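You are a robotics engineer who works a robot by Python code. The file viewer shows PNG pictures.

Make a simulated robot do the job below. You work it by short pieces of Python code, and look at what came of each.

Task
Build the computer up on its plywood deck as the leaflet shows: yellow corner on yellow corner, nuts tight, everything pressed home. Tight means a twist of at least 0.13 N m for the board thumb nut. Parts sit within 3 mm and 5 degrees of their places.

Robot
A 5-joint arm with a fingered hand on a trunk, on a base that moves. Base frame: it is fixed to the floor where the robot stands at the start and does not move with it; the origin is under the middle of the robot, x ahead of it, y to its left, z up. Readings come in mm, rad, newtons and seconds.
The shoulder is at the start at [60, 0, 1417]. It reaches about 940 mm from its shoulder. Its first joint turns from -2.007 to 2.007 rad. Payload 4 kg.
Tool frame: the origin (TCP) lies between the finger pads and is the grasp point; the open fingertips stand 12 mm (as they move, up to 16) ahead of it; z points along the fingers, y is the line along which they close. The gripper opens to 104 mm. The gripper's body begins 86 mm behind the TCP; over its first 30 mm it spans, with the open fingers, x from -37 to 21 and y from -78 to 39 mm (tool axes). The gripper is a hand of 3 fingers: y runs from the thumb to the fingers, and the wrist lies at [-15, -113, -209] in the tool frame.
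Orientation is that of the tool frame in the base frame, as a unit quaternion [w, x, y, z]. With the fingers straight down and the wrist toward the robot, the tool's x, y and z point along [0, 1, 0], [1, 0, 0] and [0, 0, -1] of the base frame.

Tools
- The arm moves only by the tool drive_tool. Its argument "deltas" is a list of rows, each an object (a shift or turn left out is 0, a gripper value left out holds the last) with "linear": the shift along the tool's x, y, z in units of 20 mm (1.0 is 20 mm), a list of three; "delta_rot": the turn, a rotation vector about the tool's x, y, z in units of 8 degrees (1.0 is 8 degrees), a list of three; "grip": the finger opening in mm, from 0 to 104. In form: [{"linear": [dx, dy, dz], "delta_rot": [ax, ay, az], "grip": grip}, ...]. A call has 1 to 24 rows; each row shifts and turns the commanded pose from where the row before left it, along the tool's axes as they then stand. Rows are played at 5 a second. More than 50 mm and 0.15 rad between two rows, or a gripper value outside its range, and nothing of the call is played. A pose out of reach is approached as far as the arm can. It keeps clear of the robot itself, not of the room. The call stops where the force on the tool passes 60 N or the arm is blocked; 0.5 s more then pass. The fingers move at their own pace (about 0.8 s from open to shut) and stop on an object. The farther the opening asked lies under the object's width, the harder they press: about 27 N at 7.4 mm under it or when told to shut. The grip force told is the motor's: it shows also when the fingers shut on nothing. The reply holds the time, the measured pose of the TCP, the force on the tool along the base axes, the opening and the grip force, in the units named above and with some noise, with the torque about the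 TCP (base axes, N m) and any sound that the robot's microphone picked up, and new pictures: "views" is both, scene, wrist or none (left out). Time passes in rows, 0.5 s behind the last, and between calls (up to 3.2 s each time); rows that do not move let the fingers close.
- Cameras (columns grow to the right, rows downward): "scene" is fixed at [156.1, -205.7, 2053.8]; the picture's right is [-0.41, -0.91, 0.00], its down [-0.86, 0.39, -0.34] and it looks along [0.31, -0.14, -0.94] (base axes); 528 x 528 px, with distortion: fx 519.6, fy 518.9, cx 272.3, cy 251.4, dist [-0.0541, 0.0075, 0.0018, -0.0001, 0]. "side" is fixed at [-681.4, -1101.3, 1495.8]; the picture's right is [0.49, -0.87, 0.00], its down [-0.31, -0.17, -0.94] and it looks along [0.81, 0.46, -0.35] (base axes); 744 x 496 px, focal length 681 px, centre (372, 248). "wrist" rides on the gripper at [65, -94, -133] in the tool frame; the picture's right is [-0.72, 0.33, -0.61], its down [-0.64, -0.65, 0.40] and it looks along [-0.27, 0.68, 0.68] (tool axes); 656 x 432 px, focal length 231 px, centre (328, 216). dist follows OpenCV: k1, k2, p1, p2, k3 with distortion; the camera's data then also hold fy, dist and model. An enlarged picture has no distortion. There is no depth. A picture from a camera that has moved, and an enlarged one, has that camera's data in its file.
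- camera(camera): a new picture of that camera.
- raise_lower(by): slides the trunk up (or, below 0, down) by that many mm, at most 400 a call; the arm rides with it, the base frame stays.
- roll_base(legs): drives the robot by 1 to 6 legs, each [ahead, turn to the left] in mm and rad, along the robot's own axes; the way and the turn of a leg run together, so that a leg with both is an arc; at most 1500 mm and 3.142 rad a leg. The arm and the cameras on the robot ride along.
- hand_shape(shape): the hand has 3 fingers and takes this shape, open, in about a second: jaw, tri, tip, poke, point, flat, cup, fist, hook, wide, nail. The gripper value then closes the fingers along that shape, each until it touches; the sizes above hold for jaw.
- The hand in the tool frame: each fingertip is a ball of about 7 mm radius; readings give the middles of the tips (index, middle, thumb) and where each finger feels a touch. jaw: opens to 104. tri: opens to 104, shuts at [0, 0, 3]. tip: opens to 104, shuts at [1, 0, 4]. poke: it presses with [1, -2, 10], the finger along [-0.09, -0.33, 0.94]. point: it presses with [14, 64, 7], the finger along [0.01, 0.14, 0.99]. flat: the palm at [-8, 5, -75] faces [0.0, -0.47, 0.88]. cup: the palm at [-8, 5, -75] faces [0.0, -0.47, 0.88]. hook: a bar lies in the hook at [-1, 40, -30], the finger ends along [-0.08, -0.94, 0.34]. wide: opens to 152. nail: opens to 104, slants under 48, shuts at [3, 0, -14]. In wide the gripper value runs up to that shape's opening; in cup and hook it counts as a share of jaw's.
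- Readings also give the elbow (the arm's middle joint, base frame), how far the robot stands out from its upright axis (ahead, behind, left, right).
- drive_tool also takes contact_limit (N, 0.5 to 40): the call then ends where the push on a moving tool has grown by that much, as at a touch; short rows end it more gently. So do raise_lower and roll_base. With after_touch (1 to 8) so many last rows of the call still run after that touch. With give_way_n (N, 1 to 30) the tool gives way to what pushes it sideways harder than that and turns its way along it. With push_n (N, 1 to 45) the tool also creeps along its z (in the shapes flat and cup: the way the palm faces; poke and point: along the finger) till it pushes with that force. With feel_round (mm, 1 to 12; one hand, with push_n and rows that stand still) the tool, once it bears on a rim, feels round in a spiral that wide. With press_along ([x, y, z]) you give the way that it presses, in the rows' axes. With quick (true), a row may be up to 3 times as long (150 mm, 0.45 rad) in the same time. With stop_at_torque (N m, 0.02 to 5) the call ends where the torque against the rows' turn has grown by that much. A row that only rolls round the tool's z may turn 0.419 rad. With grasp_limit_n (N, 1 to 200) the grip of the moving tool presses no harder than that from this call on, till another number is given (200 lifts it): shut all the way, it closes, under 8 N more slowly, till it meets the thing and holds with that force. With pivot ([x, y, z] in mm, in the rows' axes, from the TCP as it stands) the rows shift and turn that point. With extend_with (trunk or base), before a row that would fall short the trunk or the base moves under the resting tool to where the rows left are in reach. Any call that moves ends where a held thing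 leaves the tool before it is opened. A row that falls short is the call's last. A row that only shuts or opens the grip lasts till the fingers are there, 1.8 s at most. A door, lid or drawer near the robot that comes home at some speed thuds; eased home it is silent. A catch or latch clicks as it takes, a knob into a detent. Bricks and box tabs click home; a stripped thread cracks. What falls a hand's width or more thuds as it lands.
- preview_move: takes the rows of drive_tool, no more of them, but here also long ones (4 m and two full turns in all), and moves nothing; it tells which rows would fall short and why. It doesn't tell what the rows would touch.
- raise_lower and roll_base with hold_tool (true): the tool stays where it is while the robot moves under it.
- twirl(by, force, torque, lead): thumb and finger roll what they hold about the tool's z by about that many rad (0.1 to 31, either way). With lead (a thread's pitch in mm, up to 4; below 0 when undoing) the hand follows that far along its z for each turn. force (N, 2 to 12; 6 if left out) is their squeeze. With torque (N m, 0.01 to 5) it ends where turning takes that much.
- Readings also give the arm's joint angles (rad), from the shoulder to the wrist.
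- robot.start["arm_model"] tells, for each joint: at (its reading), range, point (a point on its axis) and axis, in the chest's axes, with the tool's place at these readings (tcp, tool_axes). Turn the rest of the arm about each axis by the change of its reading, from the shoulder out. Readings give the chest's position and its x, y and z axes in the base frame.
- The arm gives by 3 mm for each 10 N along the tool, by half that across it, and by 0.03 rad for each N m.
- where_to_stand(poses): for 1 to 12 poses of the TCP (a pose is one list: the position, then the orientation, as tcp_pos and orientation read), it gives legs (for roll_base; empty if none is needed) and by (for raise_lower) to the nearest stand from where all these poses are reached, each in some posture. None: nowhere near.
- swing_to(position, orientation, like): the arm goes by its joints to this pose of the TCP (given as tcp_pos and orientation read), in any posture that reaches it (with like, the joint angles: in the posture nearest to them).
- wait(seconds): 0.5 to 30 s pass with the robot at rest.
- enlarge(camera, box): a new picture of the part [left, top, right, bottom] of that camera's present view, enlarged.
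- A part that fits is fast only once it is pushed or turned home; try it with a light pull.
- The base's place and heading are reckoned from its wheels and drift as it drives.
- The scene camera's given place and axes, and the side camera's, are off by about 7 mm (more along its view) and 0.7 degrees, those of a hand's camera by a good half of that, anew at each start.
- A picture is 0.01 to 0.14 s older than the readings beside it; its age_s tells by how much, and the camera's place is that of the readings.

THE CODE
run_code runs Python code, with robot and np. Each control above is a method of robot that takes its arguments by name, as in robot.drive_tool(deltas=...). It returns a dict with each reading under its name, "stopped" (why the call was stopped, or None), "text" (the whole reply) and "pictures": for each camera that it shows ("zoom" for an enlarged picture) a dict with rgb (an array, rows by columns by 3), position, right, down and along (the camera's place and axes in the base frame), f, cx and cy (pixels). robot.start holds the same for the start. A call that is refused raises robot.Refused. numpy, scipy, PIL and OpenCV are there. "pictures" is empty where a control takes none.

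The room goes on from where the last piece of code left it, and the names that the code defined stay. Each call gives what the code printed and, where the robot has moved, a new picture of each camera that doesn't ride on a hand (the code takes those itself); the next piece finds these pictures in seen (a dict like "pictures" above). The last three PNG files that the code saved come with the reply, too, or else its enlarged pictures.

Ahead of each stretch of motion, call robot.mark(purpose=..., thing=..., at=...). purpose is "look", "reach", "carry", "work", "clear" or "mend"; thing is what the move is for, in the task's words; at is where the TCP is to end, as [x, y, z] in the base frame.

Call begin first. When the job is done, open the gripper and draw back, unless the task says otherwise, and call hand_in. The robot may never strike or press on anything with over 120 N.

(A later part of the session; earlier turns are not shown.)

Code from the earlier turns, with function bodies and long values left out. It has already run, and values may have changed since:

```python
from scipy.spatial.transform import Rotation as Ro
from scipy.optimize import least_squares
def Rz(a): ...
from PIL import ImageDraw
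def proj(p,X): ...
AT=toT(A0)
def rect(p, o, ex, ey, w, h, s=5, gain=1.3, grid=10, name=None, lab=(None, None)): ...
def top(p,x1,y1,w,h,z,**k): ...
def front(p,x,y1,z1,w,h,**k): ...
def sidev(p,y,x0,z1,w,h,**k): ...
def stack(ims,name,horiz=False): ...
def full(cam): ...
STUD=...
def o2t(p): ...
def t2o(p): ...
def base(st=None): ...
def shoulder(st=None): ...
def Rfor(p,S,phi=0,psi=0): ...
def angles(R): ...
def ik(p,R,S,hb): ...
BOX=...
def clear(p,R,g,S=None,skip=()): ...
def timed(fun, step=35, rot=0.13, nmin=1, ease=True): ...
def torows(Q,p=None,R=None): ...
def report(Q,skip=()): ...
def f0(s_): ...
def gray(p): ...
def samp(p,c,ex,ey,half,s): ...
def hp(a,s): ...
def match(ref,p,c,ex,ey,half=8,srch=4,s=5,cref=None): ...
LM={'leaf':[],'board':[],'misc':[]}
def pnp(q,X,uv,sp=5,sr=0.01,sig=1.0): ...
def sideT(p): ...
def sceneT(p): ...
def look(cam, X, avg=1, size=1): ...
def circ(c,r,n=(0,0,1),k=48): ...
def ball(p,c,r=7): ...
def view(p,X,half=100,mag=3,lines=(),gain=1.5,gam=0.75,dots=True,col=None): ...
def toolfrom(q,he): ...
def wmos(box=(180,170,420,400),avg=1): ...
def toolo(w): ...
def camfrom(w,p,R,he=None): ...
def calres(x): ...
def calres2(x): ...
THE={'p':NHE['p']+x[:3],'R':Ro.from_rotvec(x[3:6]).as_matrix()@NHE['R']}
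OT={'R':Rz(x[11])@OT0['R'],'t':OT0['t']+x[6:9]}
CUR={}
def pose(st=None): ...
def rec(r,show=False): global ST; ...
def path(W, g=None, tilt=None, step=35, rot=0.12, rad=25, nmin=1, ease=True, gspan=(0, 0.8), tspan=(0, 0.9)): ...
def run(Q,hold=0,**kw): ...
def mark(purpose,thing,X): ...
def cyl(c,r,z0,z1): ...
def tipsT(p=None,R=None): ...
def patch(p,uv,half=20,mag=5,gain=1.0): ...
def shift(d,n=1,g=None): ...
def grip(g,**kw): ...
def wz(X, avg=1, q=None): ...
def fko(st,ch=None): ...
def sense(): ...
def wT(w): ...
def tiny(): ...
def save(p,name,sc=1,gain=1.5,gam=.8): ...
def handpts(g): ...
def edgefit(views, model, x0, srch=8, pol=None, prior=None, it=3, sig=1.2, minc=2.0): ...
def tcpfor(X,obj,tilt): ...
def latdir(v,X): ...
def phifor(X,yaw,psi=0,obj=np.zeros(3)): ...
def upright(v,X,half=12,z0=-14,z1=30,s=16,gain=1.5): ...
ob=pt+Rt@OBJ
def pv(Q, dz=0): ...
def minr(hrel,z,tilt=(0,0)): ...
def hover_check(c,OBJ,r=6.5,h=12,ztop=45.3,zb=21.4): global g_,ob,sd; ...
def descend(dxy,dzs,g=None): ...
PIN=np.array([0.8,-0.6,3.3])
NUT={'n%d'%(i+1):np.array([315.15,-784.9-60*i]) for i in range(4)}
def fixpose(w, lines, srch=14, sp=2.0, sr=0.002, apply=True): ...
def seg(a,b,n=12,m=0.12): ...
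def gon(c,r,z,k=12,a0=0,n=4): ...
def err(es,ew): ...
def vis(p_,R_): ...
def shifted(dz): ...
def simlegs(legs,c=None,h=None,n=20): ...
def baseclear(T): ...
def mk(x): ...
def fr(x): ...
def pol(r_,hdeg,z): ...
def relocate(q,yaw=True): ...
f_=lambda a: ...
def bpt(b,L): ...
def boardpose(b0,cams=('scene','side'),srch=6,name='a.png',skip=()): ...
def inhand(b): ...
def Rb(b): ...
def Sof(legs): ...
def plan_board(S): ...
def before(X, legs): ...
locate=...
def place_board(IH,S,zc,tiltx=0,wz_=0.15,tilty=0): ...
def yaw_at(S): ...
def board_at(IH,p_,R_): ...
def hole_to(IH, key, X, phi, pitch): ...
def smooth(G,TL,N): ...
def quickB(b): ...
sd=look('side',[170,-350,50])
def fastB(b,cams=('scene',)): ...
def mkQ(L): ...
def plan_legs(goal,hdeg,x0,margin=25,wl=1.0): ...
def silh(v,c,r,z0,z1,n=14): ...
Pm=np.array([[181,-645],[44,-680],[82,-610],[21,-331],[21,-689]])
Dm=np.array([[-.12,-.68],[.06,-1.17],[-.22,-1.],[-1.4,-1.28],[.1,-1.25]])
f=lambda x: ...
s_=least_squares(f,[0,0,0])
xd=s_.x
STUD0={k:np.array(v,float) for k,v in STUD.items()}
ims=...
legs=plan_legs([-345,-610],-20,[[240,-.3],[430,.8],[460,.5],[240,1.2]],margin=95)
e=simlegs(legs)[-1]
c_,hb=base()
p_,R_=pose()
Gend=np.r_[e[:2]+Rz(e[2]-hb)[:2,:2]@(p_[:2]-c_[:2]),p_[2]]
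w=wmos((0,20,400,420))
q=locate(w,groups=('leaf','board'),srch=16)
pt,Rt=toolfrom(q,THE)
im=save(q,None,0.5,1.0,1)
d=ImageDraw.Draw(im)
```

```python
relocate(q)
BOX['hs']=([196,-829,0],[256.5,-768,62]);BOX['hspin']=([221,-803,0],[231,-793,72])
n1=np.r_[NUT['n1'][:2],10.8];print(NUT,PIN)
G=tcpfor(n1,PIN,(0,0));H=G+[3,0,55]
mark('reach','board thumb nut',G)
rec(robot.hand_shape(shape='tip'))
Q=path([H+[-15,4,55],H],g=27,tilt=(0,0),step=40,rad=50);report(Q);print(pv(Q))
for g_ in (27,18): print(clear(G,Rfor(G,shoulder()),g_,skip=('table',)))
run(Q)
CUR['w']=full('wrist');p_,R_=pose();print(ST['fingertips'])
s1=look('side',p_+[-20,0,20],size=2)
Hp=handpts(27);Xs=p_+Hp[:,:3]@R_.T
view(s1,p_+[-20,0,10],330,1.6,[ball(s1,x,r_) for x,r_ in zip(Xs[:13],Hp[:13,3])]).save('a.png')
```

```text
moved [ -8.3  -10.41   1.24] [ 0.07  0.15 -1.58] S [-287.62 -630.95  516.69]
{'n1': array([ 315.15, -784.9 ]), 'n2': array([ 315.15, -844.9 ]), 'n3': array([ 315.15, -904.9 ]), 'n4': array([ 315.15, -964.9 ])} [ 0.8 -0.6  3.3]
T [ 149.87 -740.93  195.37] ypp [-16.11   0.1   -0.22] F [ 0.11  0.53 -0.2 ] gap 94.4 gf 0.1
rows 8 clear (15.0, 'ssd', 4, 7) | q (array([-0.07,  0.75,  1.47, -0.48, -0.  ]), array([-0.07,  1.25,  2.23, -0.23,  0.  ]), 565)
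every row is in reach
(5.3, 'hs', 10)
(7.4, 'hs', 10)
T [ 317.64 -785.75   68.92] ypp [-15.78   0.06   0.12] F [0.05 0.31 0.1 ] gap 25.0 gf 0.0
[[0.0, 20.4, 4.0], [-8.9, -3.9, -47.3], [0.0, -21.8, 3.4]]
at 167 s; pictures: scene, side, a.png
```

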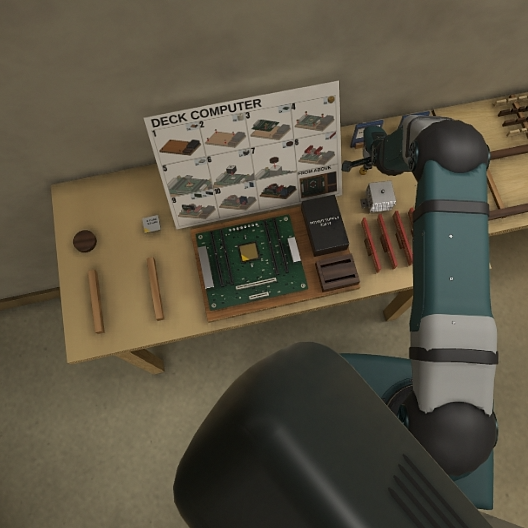

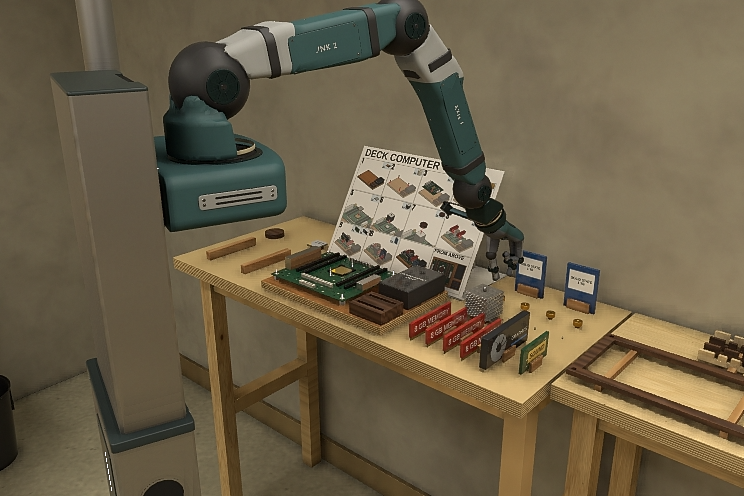

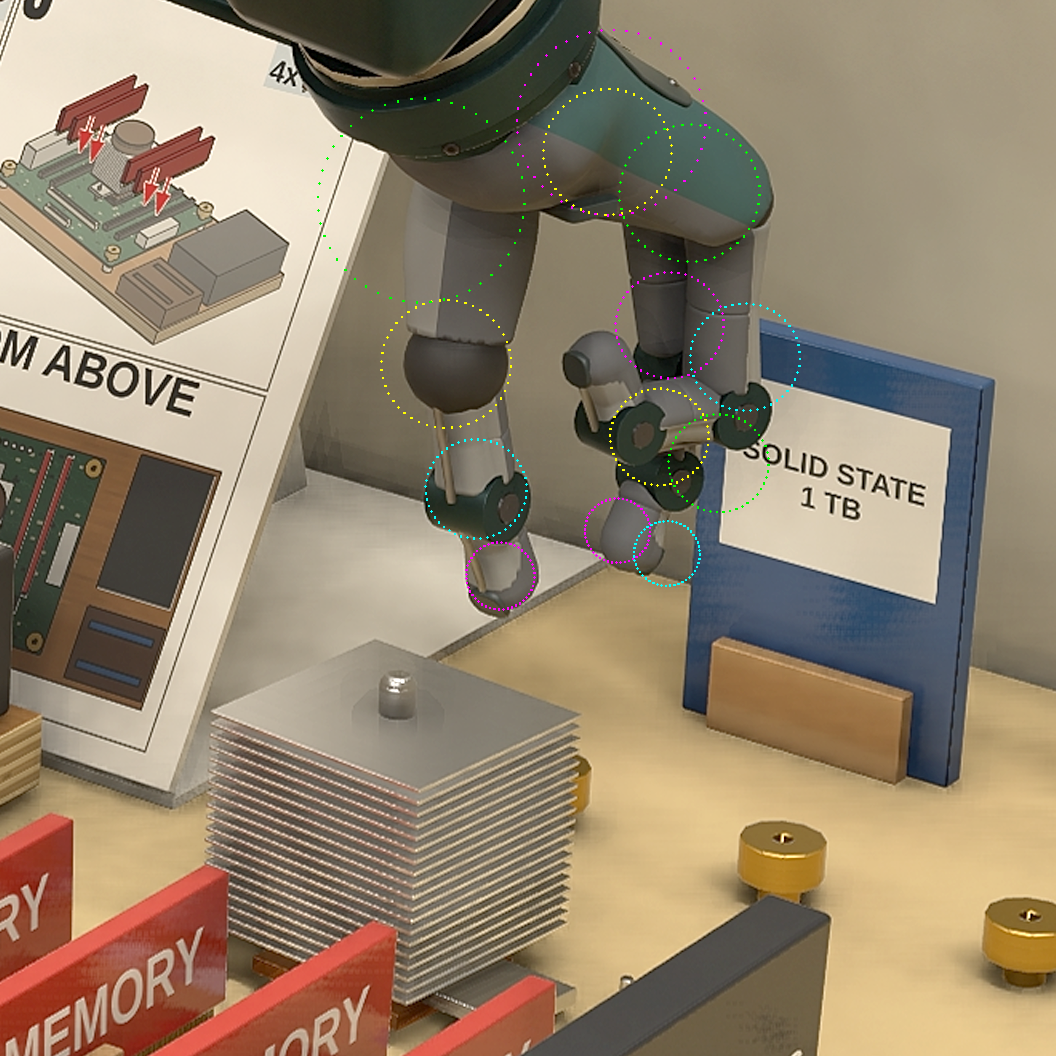

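```python
def nutlines(v,c,z0=5,tilt=None):
    # visible edges of a nut whose shank bottom is at z0-5
    return gon(c,9.3,z0+10.1,n=3)
def nutfix(k,apply=False):
    CUR['w']=full('wrist');c_=NUT[k];X=np.r_[c_,12];v=wz(X,avg=2)
    d=v['position'][:2]-c_;d/=np.linalg.norm(d)
    def model(x,vi):
        top_=gon(c_+x,9.3,15.1,n=3);bot=[L for L in gon(c_+x,9.3,5,n=3) if (L.mean(0)[:2]-c_-x)@d>3.5]
        return top_+bot
    x,inf=edgefit([v],model,np.zeros(2),srch=16,prior=[3,3],it=4)
    print('nut seen off by',x,inf)
    view(v,X,130,3,[np.vstack(model(x,0))]).save('a.png')
    return x
x=nutfix('n1')
```

```text
nut seen off by [-0.75 -1.63] (48, 32, 0.59)
at 167 s; pictures: a.png
```

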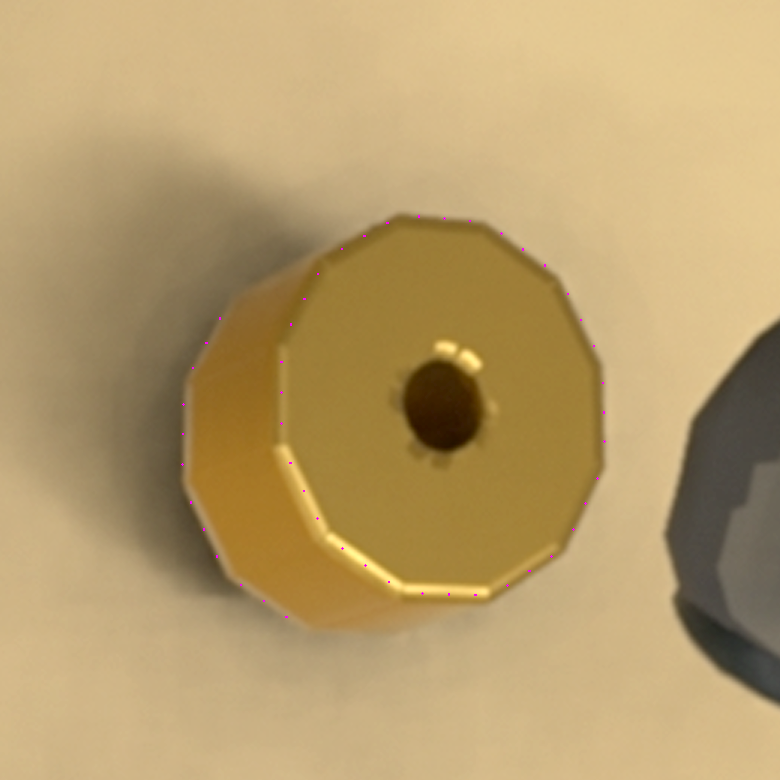

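```python
w=wmos((0,20,400,420));q=locate(w,groups=('leaf',),srch=6)
pt,Rt=toolfrom(q,THE);print('leaf',pt-pose()[0],np.degrees(Ro.from_matrix(Rt@pose()[1].T).as_rotvec()))
im=save(q,None,0.5,1.0,1);d=ImageDraw.Draw(im)
for uv in q['obs'][1]*0.5: d.ellipse([uv[0]-3,uv[1]-3,uv[0]+3,uv[1]+3],outline=(255,0,255))
for k,n_ in NUT.items():
    for L in cyl(n_,9.2,5,15.1): d.line([tuple(x) for x in proj(q,L)*.5],fill=(0,255,255))
im.save('a.png')
x,inf=edgefit([q],lambda x,vi:gon(NUT['n1']+x,9.3,15.1,n=3),np.zeros(2),srch=8,prior=[3,3],it=4);print(x,inf)
TP=tipsT();s1=look('side',pose()[0],avg=2)
stack([view(s1,TP[2],40,6,[ball(s1,TP[2],7.8)]),view(s1,TP[0],40,6,[ball(s1,TP[0],6.8)]),view(AT,[*NUT['n1'],15],40,6,[np.vstack(gon(NUT['n1'],9.3,15.1))])],'b.png',True)
print(pose()[0],o2t(ST['tcp_pos']))
```

```text
n 23 inl 23 med px 0.44 sd [0.19 0.21 0.08] [0.06 0.07 0.09]
leaf [ 1.03  0.97 -0.43] [ 0.09 -0.04  0.2 ]
[ 0.13 -0.34] (33, 21, 0.72)
[ 317.64 -785.75   68.92] [ 317.19 -783.97   68.39]
at 167 s; pictures: a.png, b.png
```

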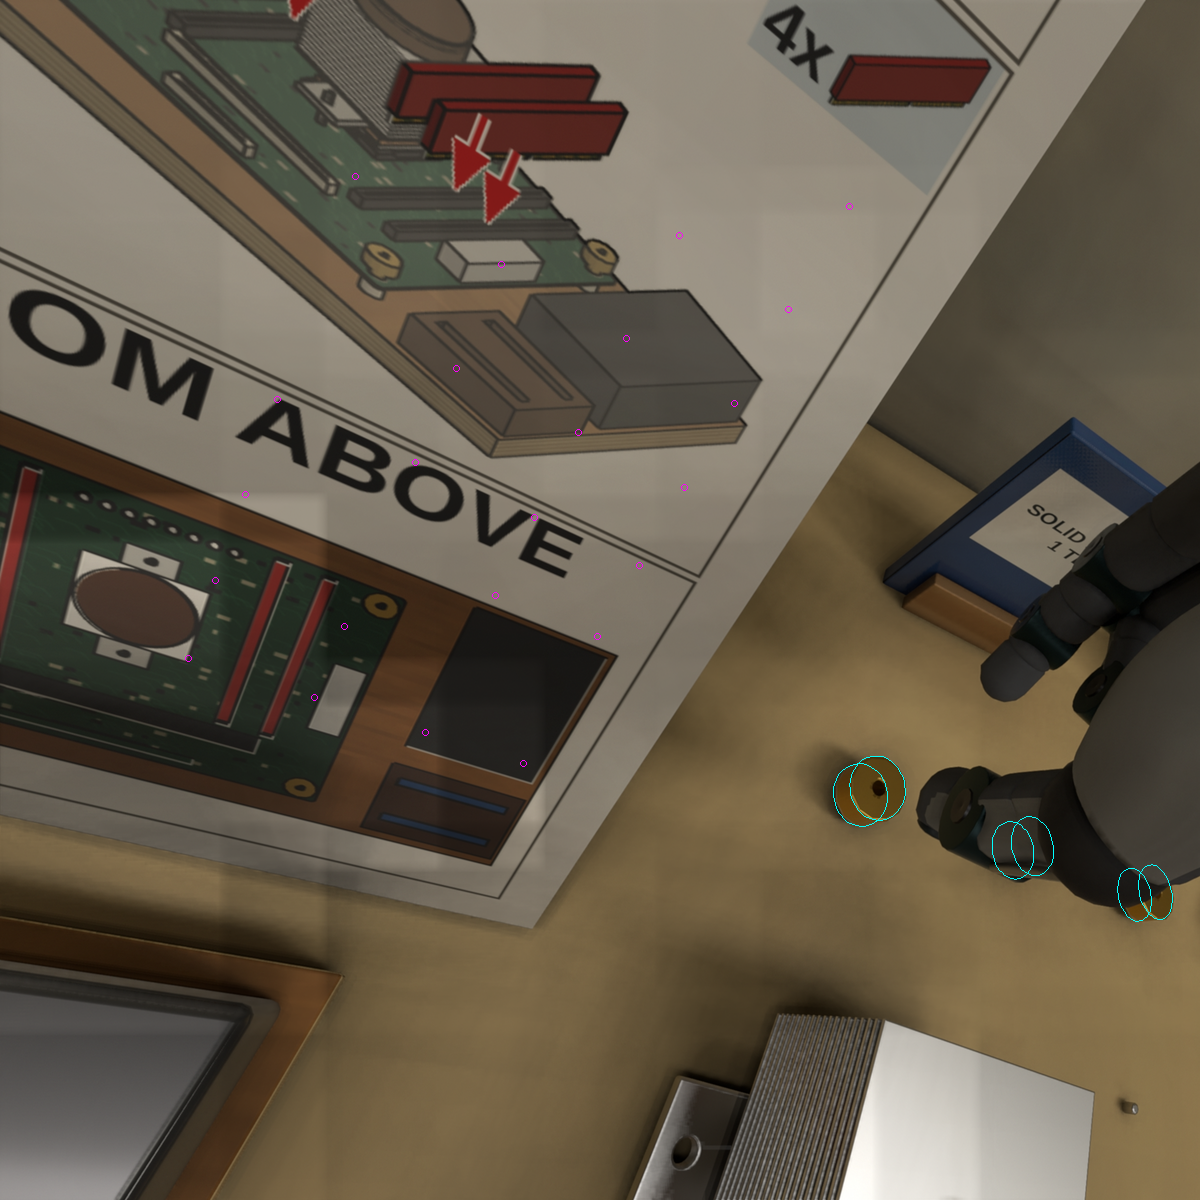

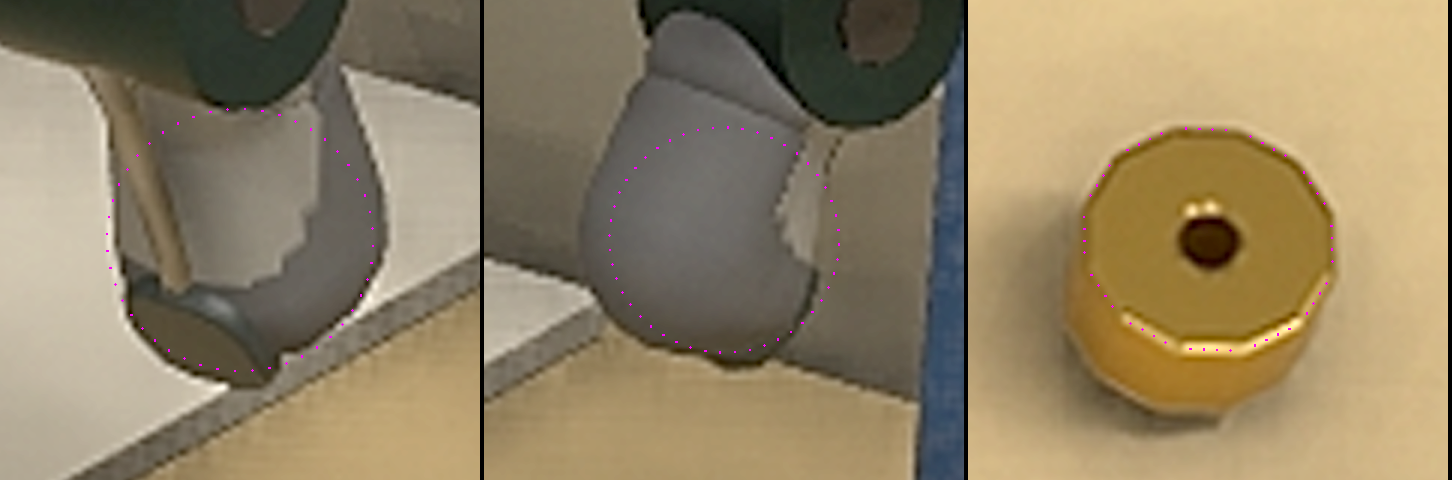

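```python
relocate(q,yaw=False);OT['t']=OT['t']+[0,0.3,0]
PIN=np.array([0.3,-0.6,3.5])
n1=np.r_[NUT['n1'][:2],11.0];G=tcpfor(n1,PIN,(0,0))
Q=path([G+[0,0,20],G+[-.4,0,-.7]],tilt=(0,0),step=20,rad=10)
r=run(Q,hold=1)
CUR['w']=full('wrist');p_,R_=pose();print('pinch',p_+R_@PIN,ST['fingertips'])
v=wz(p_+R_@PIN,avg=2);TP=tipsT()
view(v,p_+R_@PIN,200,2.2,[np.vstack(gon(NUT['n1'],9.3,15.1)),ball(v,TP[0],6.8),ball(v,TP[2],7.8)]).save('a.png')
```

```text
moved [ 1.03  0.97 -0.43] [ 0.09 -0.04  0.2 ] S [-286.55 -630.03  516.26]
T [ 316.74 -785.3    14.82] ypp [-15.8   -0.    -0.05] F [ 1.42 -0.56 -1.  ] gap 25.2 gf 0.1
pinch [ 316.25 -784.85   11.32] [[0.0, 20.4, 4.0], [-8.9, -3.9, -47.3], [0.0, -21.8, 3.4]]
at 169 s; pictures: scene, side, a.png
```

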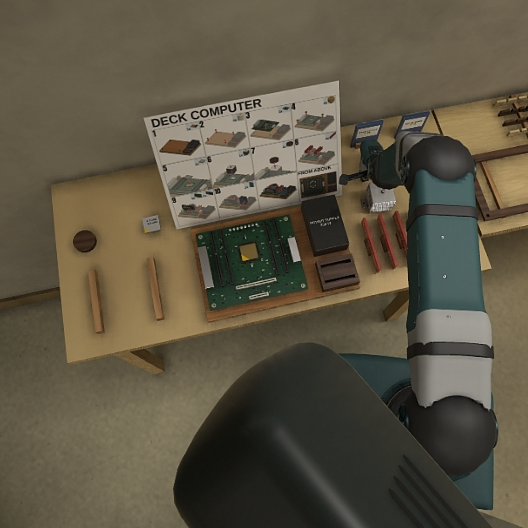

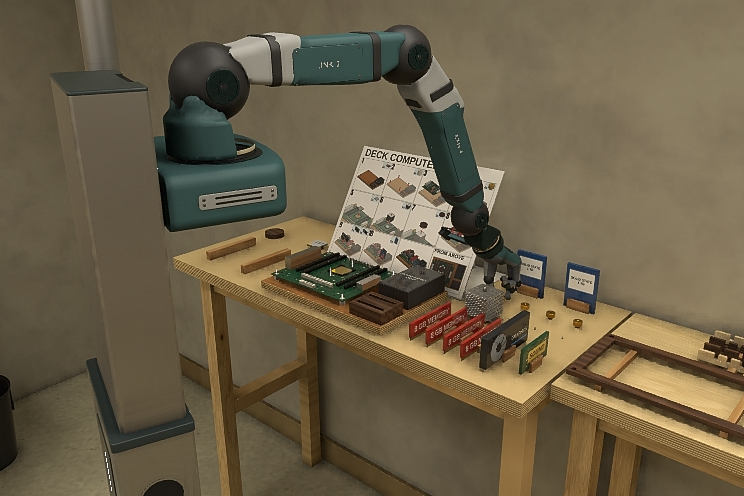

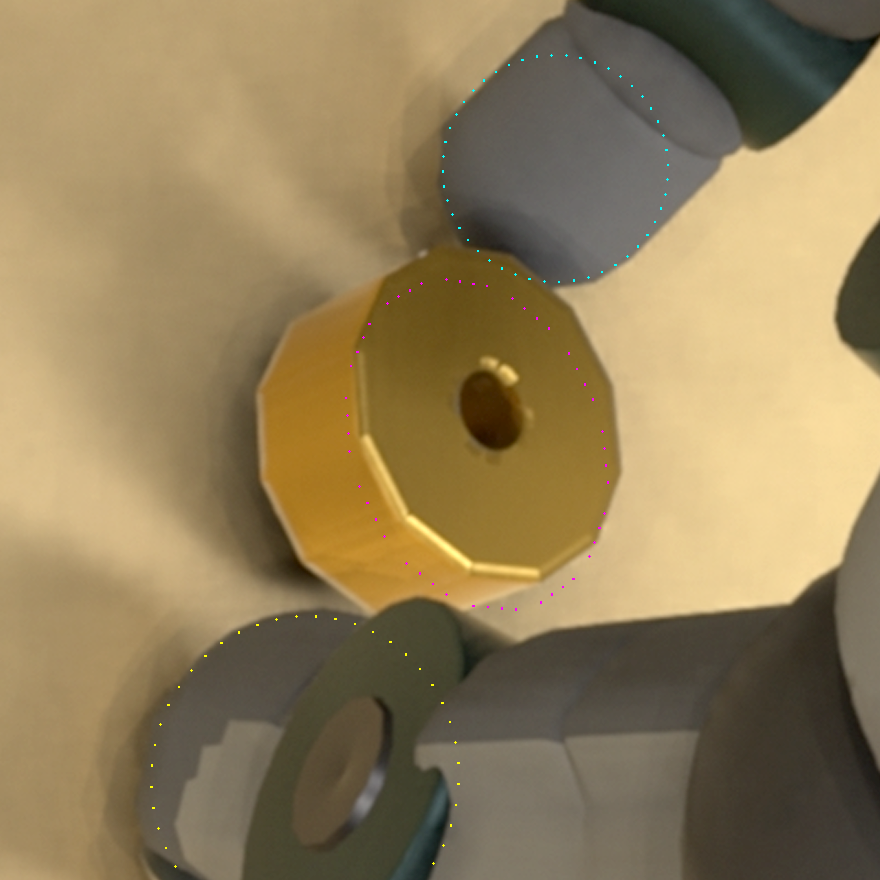

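```python
w=wmos((0,20,400,420));q=locate(w,groups=('leaf',),srch=6)
pt,Rt=toolfrom(q,THE);print('leaf',pt-pose()[0],np.degrees(Ro.from_matrix(Rt@pose()[1].T).as_rotvec()))
def nutmodel(c,v,a0=0,tilt=(0,0)):
    # c: centre of the top face
    d=v['position'][:2]-c[:2];d=d/np.linalg.norm(d);Rr=Ro.from_rotvec([tilt[0],tilt[1],0]).as_matrix()
    far=[L for L in gon([0,0],9.3,0,a0=a0,n=4) if L.mean(0)[:2]@d<2.5];bot=[L for L in gon([0,0],9.3,-10.1,a0=a0,n=4) if L.mean(0)[:2]@d>4]
    near=[L for L in gon([0,0],9.1,-0.15,a0=a0,n=3) if L.mean(0)[:2]@d>=2.5]
    return [c+L@Rr.T for L in far+bot+near+[circ([0,0,-.3],2.15,k=16)]]
c0=np.r_[NUT['n1'],15.1]
x,inf=edgefit([v],lambda x,vi:nutmodel(c0+x[:3],v),np.r_[1.8,0,0],srch=8,prior=[3,3,1.],it=4)
print(x,inf,'top centre in tool',R_.T@(c0+x-p_))
view(v,c0,130,3,[np.vstack(nutmodel(c0+x,v))]).save('a.png')
s1=look('side',pose()[0],avg=2);view(s1,TP[0],60,6,[ball(s1,TP[0],6.8),np.vstack(gon(NUT['n1'],9.3,15.1))]).save('b.png')
print(pose()[0],o2t(ST['tcp_pos']))
```

```text
n 9 inl 9 med px 0.67 sd [0.34 0.34 0.16] [0.13 0.21 0.19]
leaf [-1.73 -0.23 -0.42] [ 0.1  -0.14  0.12]
[ 2.62 -1.03 -0.57] (72, 59, 0.67) top centre in tool [-0.33  1.16  0.29]
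[ 316.74 -785.3    14.82] [ 314.11 -784.15   13.86]
at 169 s; pictures: a.png, b.png
```

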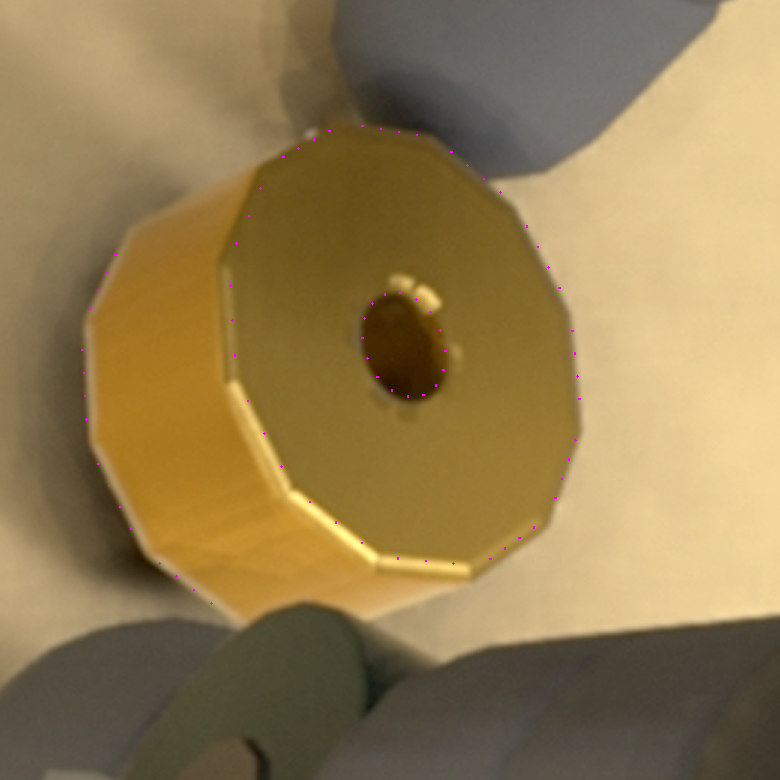

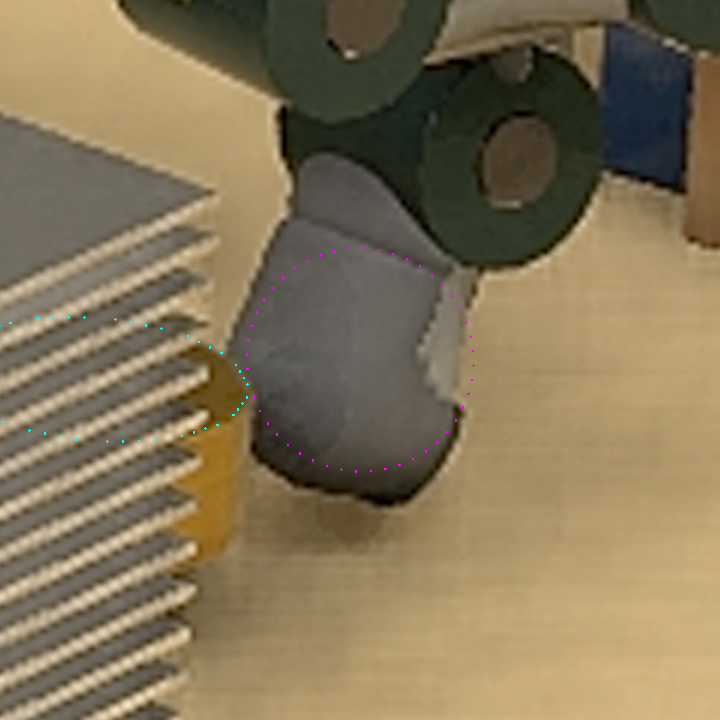

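```python
OT['t']=OT['t']+[-1.0,0,-0.3]
r=grip(12,grasp_limit_n=4);print(r['fingertips'])
c=STUD['FL'];HOV=np.r_[c,45.3+4]
mark('carry','board thumb nut',HOV+[0,0,14])
r=run(descend([0,0],[-5,-13,-26]));print(r['fingertips'])
CUR['w']=full('wrist');p_,R_=pose()
v=wz(p_+R_@PIN,avg=2);s1=look('side',p_,avg=2);TP=tipsT()
c0=p_+R_@[0.3,-.3,-.9]
stack([view(v,c0,160,2.4,[np.vstack(nutmodel(c0,v))]),view(s1,c0,80,4.8,[np.vstack(nutmodel(c0,s1))])],'a.png',True)
```

```text
T [ 315.14 -785.13   14.18] ypp [-15.8   -0.    -0.05] F [0.18 0.13 0.7 ] gap 17.6 gf 4.3 mean force: [0.18, 0.1, -0.11] touch: [[0.7, 9.0, 2.6], -, [-0.1, -8.8, 3.4]]
[[1.0, 14.4, 3.6], [-9.0, -2.7, -51.7], [0.0, -15.2, 2.1]]
T [ 313.41 -784.64   39.36] ypp [-15.8   -0.     0.01] F [ 0.09 -0.49  0.3 ] gap 17.2 gf 3.8 touch: [[1.1, 8.8, 4.1], -, [-0.1, -8.6, 3.0]]
[[-0.1, 13.8, 3.5], [-9.6, -3.8, -55.1], [0.0, -15.2, 2.1]]
at 171 s; pictures: scene, side, a.png
```

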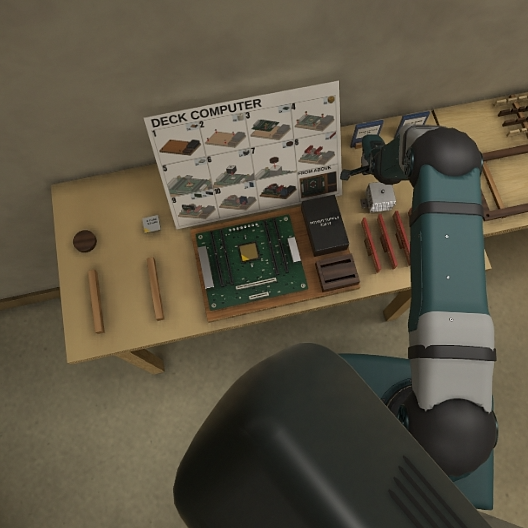

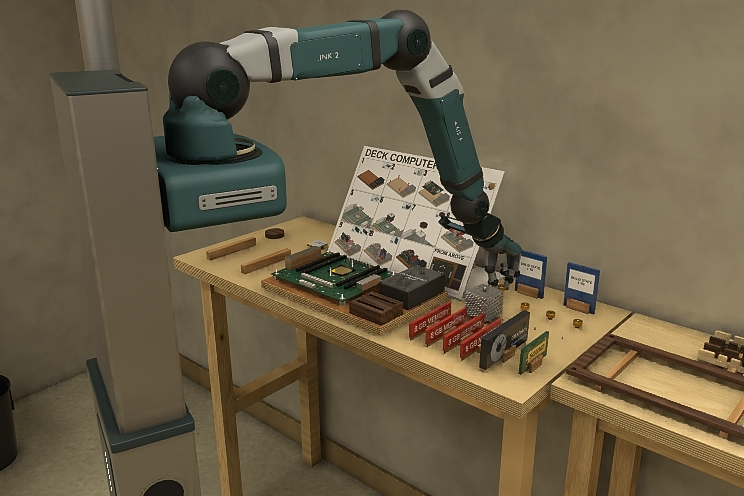

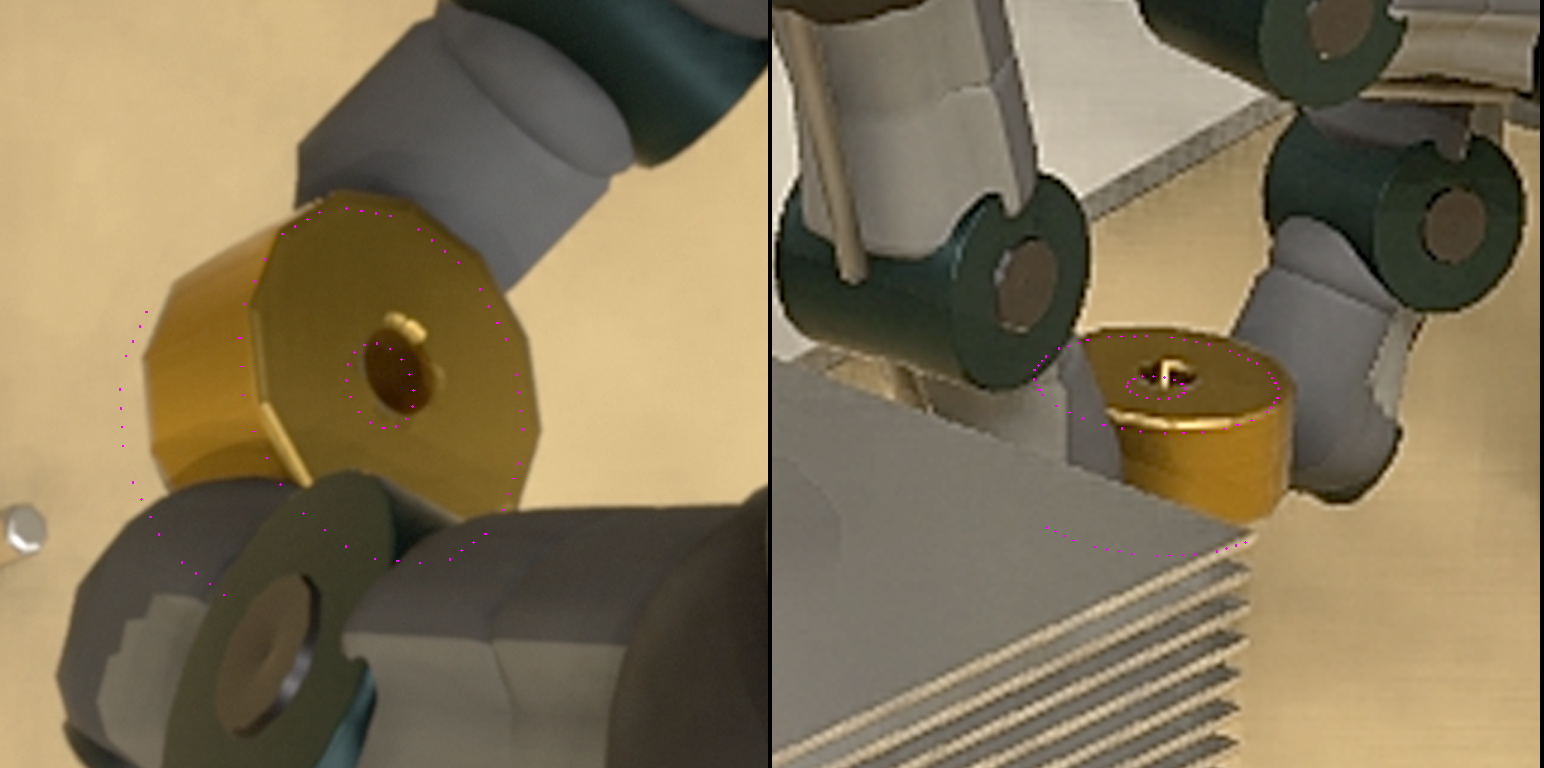

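```python
OBJ=np.array([0.1,-0.1,13.7])   # middle of the shank's underside in the tool frame
c=STUD['FL'];G=tcpfor(np.r_[c,45.3+5],OBJ,(0,0));p0,R0=pose()
Q=path([np.r_[p0[:2],112],np.r_[p0[:2]+.25*(G-p0)[:2],115],G+[10,-16,45],G+[0,0,18],G],tilt=(0,0),step=42,rad=40);report(Q[2:]);print(pv(Q))
run(Q,hold=1)
def nutcheck(c,name='a.png',zt=45.3):
    global g_,sd,ob
    CUR['w']=full('wrist');pt,Rt=pose();ob=pt+Rt@OBJ;X=np.r_[c,zt]
    g_=wz((ob+X)/2+[0,0,5],avg=2);sd=look('side',X+[0,0,8],avg=2);print('obj',ob,ob[:2]-c,'ns',latdir(sd,ob),'nw',latdir(g_,ob))
    stack([view(g_,X+[0,0,6],200,1.6,nutmodel(ob+[0,0,15.1],g_)+cyl(c,2,35.7,43.5),gain=1.4,col=0),upright(g_,X,half=14,z0=-14,z1=30,s=14),upright(sd,X,half=14,z0=-14,z1=30,s=14)],name,True)
nutcheck(c)
```

```text
rows 14 clear (8.2, 'io', 3, 13) | q (array([-1.  ,  0.97,  1.7 , -0.75, -0.  ]), array([-0.12,  1.12,  2.22, -0.29, -0.  ]), 514)
every row is in reach
T [  48.53 -353.59   63.31] ypp [37.44  0.06  0.29] F [ 0.06 -0.9  -0.5 ] gap 17.4 gf 4.1 touch: [[1.6, 8.9, 3.7], -, [0.1, -7.9, 3.1]]
obj [  48.32 -353.6    49.61] [-0.48 -1.64] ns [ 0.77 -0.64] nw [ 0.02 -1.  ]
at 175 s; pictures: scene, side, a.png
```

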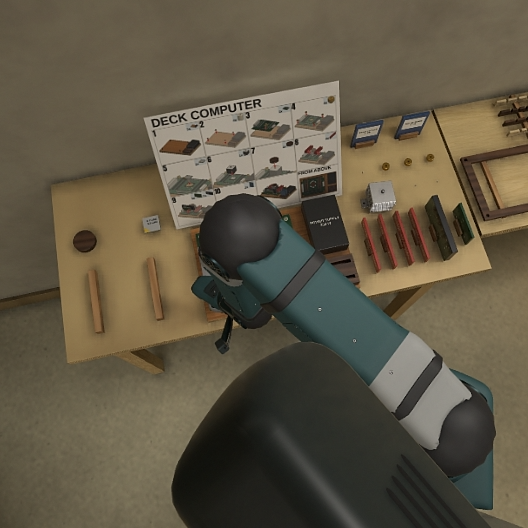

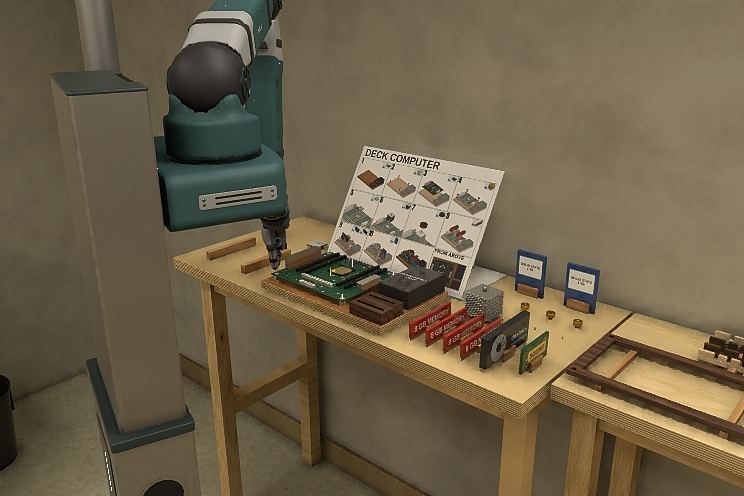

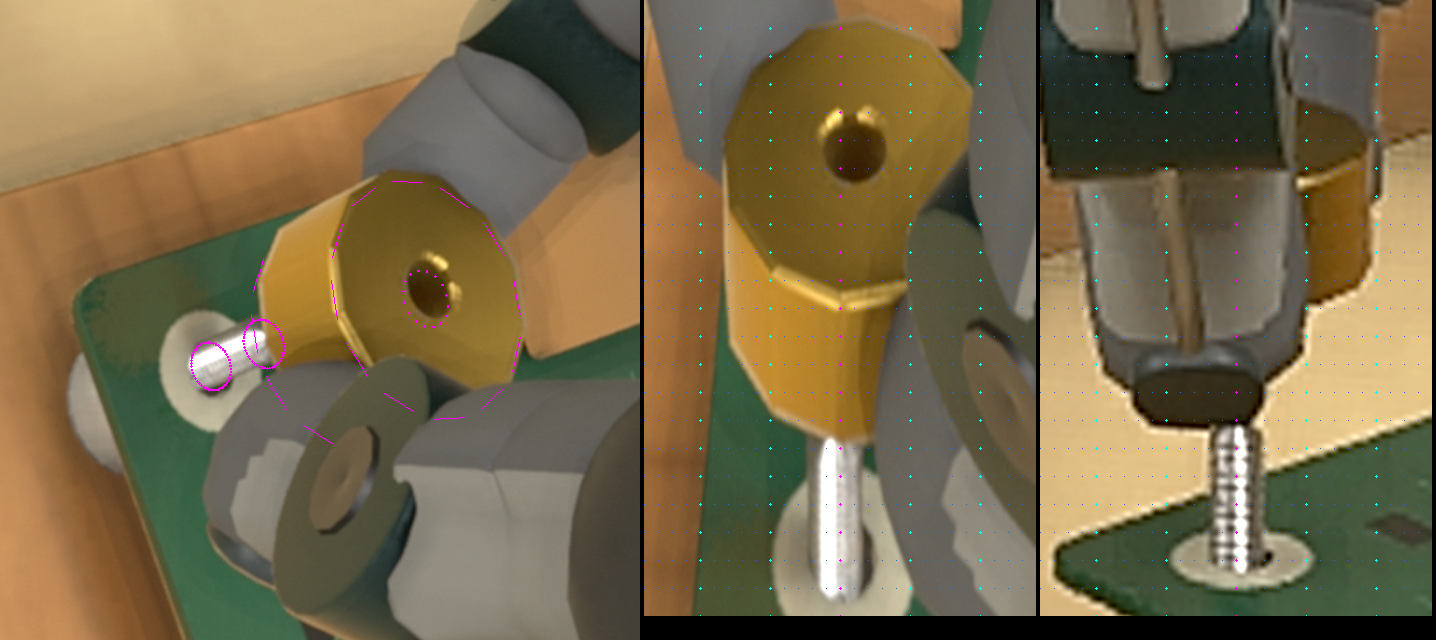

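```python
mark('carry','board thumb nut',np.r_[c,57])
r=run(descend([0.35,1.3],[1.5,3,4.5,6,7.5,9,10.5]),contact_limit=2)
nutcheck(c);print(r['fingertips'])
```

```text
T [  48.58 -351.75   51.99] ypp [37.57  0.1   0.29] F [ 0.48 -0.42  0.6 ] gap 17.4 gf 3.8 touch: [[1.0, 8.7, 3.7], -, [-0.4, -7.8, 2.9]]
obj [  48.37 -351.76   38.29] [-0.43  0.2 ] ns [ 0.77 -0.64] nw [ 0.02 -1.  ]
[[-0.1, 13.8, 3.5], [-9.6, -3.8, -55.1], [0.0, -15.2, 2.1]]
at 176 s; pictures: scene, side, a.png
```

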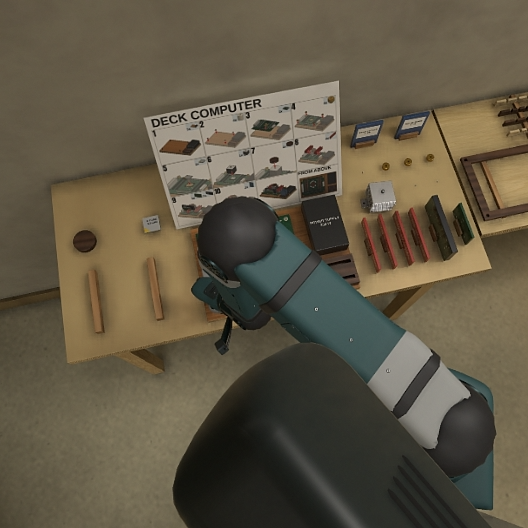

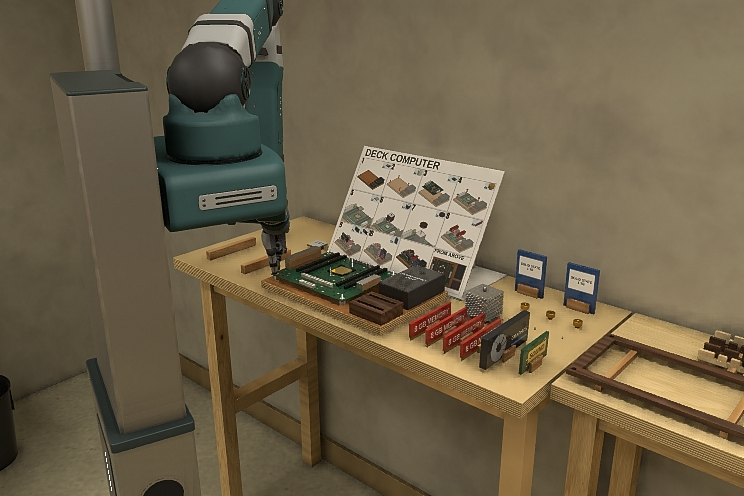

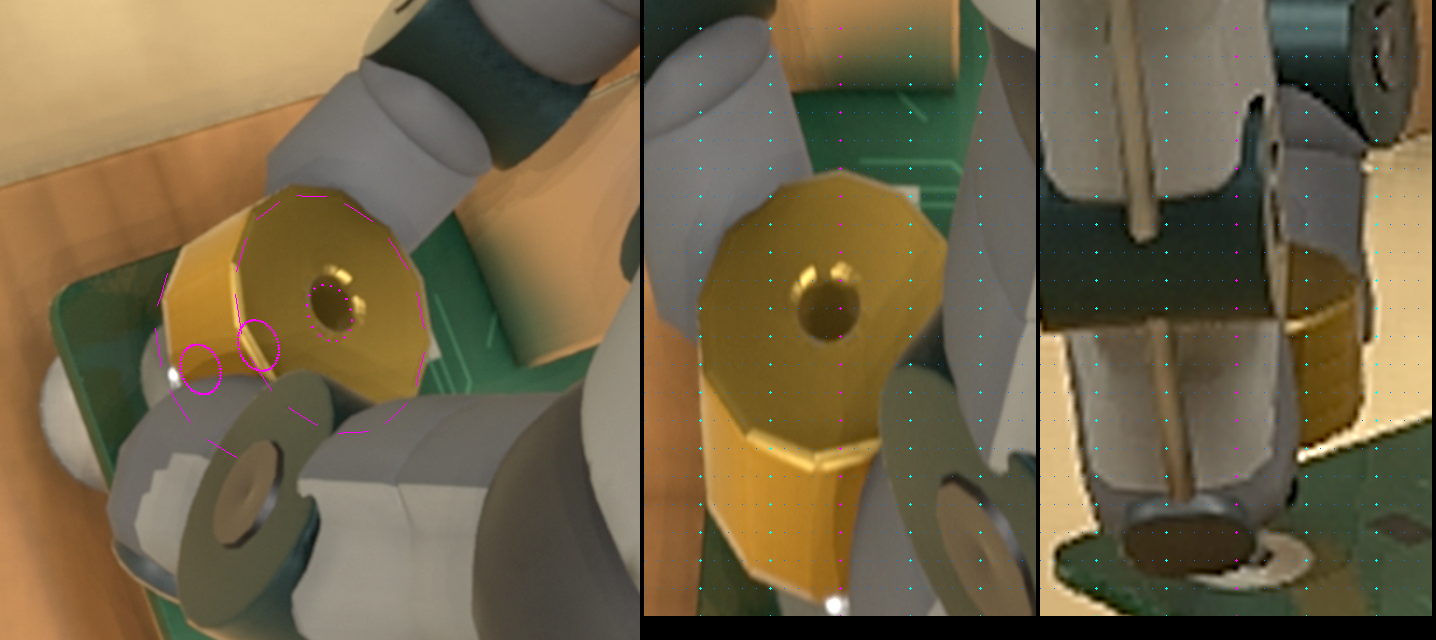

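```python
r=run(descend([0,0],[1,2,3,4]),contact_limit=2)
nutcheck(c);print(r['text'])
```

```text
T [  48.57 -351.75   49.71] ypp [37.57  0.1   0.29] F [ 0.09 -0.49  1.  ] gap 17.3 gf 4.1 touch: [[0.9, 9.3, 3.8], -, [-0.4, -9.2, 1.7]] stopped in row 4: the force on the tool changed by as much as was asked; the commanded pose now lies on the row's line, as far along as the tool got
obj [  48.36 -351.76   36.01] [-0.44  0.2 ] ns [ 0.77 -0.64] nw [ 0.02 -1.  ]
time_s: 177.8
tcp_pos: [463.9, -189.5, 911.3]
orientation: [-0.001, 0.521, 0.854, -0.001]
force: [0.0, -0.5, 1.0]
moment: [0.02, -0.02, 0.01]
finger_gap: 17.3
grip_force: 4.1
shape: tip
fingertips: [[-0.1, 13.8, 3.5], [-9.6, -3.8, -55.1], [-0.1, -14.9, 2.6]]
touch: [[0.9, 9.3, 3.8], -, [-0.4, -9.2, 1.7]]
joint angles: [-1.007, 1.164, 0.0, 2.091, 0.0, -0.754, 0.003]
elbow: [372.7, -255.0, 1477.3]
joints allow a turn about the tool's z of: [0.0, 0.0]
trunk travel left (down, up): [-890.0, 100.0]
robot x, y, heading: [32.7, -375.2, -0.528]
stands out: [323.0, 286.0, 420.0, 326.0]
chest position: [32.4, -373.7, 1377.2]
chest axes: [[0.8646, -0.5024, 0.0], [0.5024, 0.8646, -0.0001], [0.0, 0.0001, 1.0]]
stopped in row 4: the force on the tool changed by as much as was asked; the commanded pose now lies on the row's line, as far along as the tool got
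at 178 s; pictures: scene, side, a.png
```

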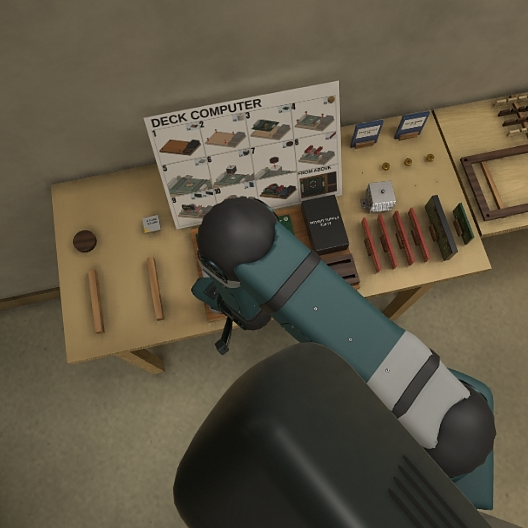

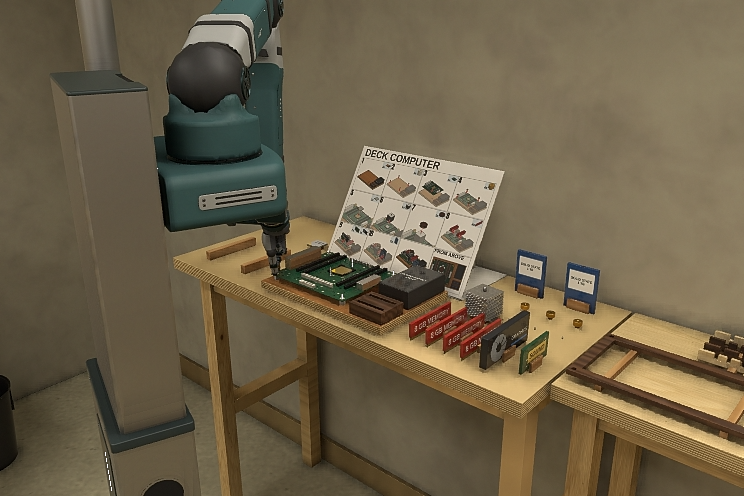

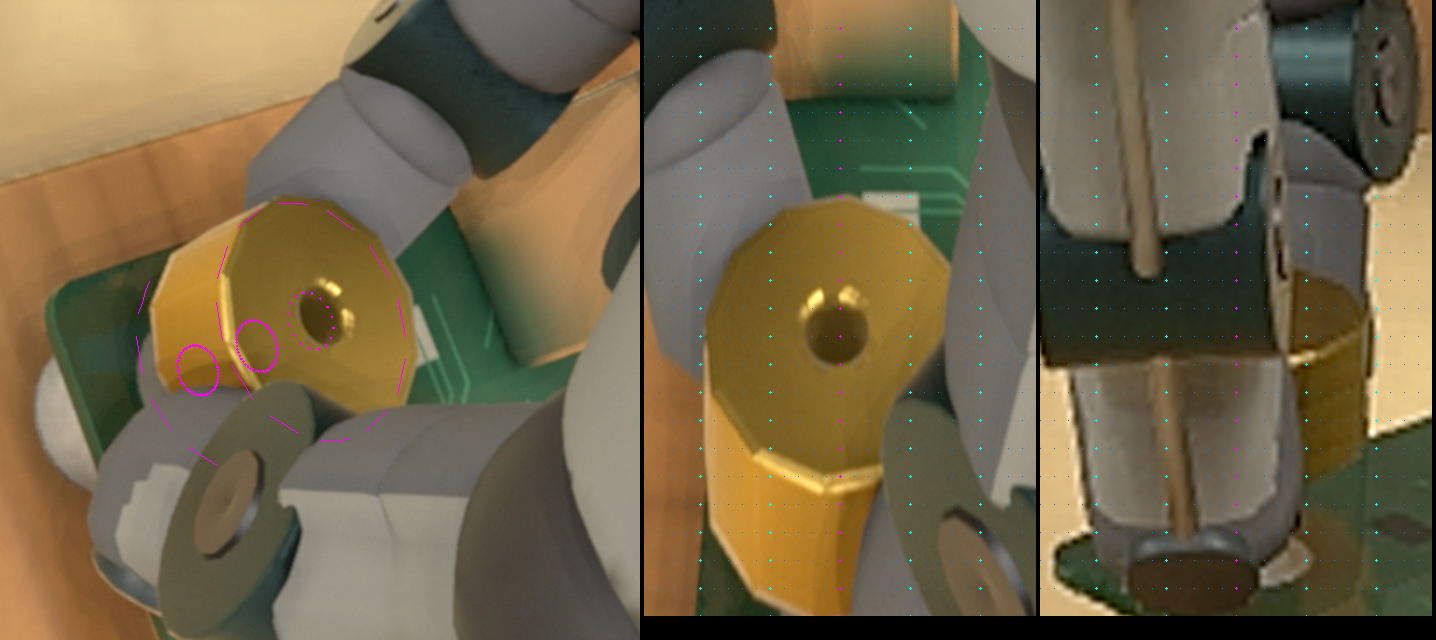

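```python
mark('work','board thumb nut',pose()[0]-[0,0,1.5])
r=rec(robot.twirl(by=7,force=8,torque=0.17,lead=0.7),show=True)
nutcheck(c)
```

```text
time_s: 200.2
tcp_pos: [464.3, -187.5, 909.9]
orientation: [0.001, 0.518, 0.856, 0.0]
force: [-0.4, -0.1, 0.3]
moment: [0.01, 0.0, 0.02]
finger_gap: 23.0
grip_force: 0.1
shape: tip
fingertips: [[6.7, 16.9, 4.5], [-9.3, -2.3, -46.8], [-5.7, -18.4, 2.6]]
joint angles: [-1.007, 1.166, 0.0, 2.087, 0.0, -0.759, -0.003]
elbow: [372.3, -253.4, 1475.0]
trunk travel left (down, up): [-890.0, 100.0]
robot x, y, heading: [32.7, -375.2, -0.528]
stands out: [322.0, 286.0, 424.0, 326.0]
chest position: [32.5, -373.6, 1377.2]
chest axes: [[0.8646, -0.5024, 0.0], [0.5024, 0.8646, -0.0002], [0.0001, 0.0002, 1.0]]
fingers rolled: 7.016
strokes: 11
obj [  50.42 -350.5    36.09] [1.62 1.46] ns [ 0.77 -0.64] nw [ 0.03 -1.  ]
at 200 s; pictures: scene, side, a.png
```

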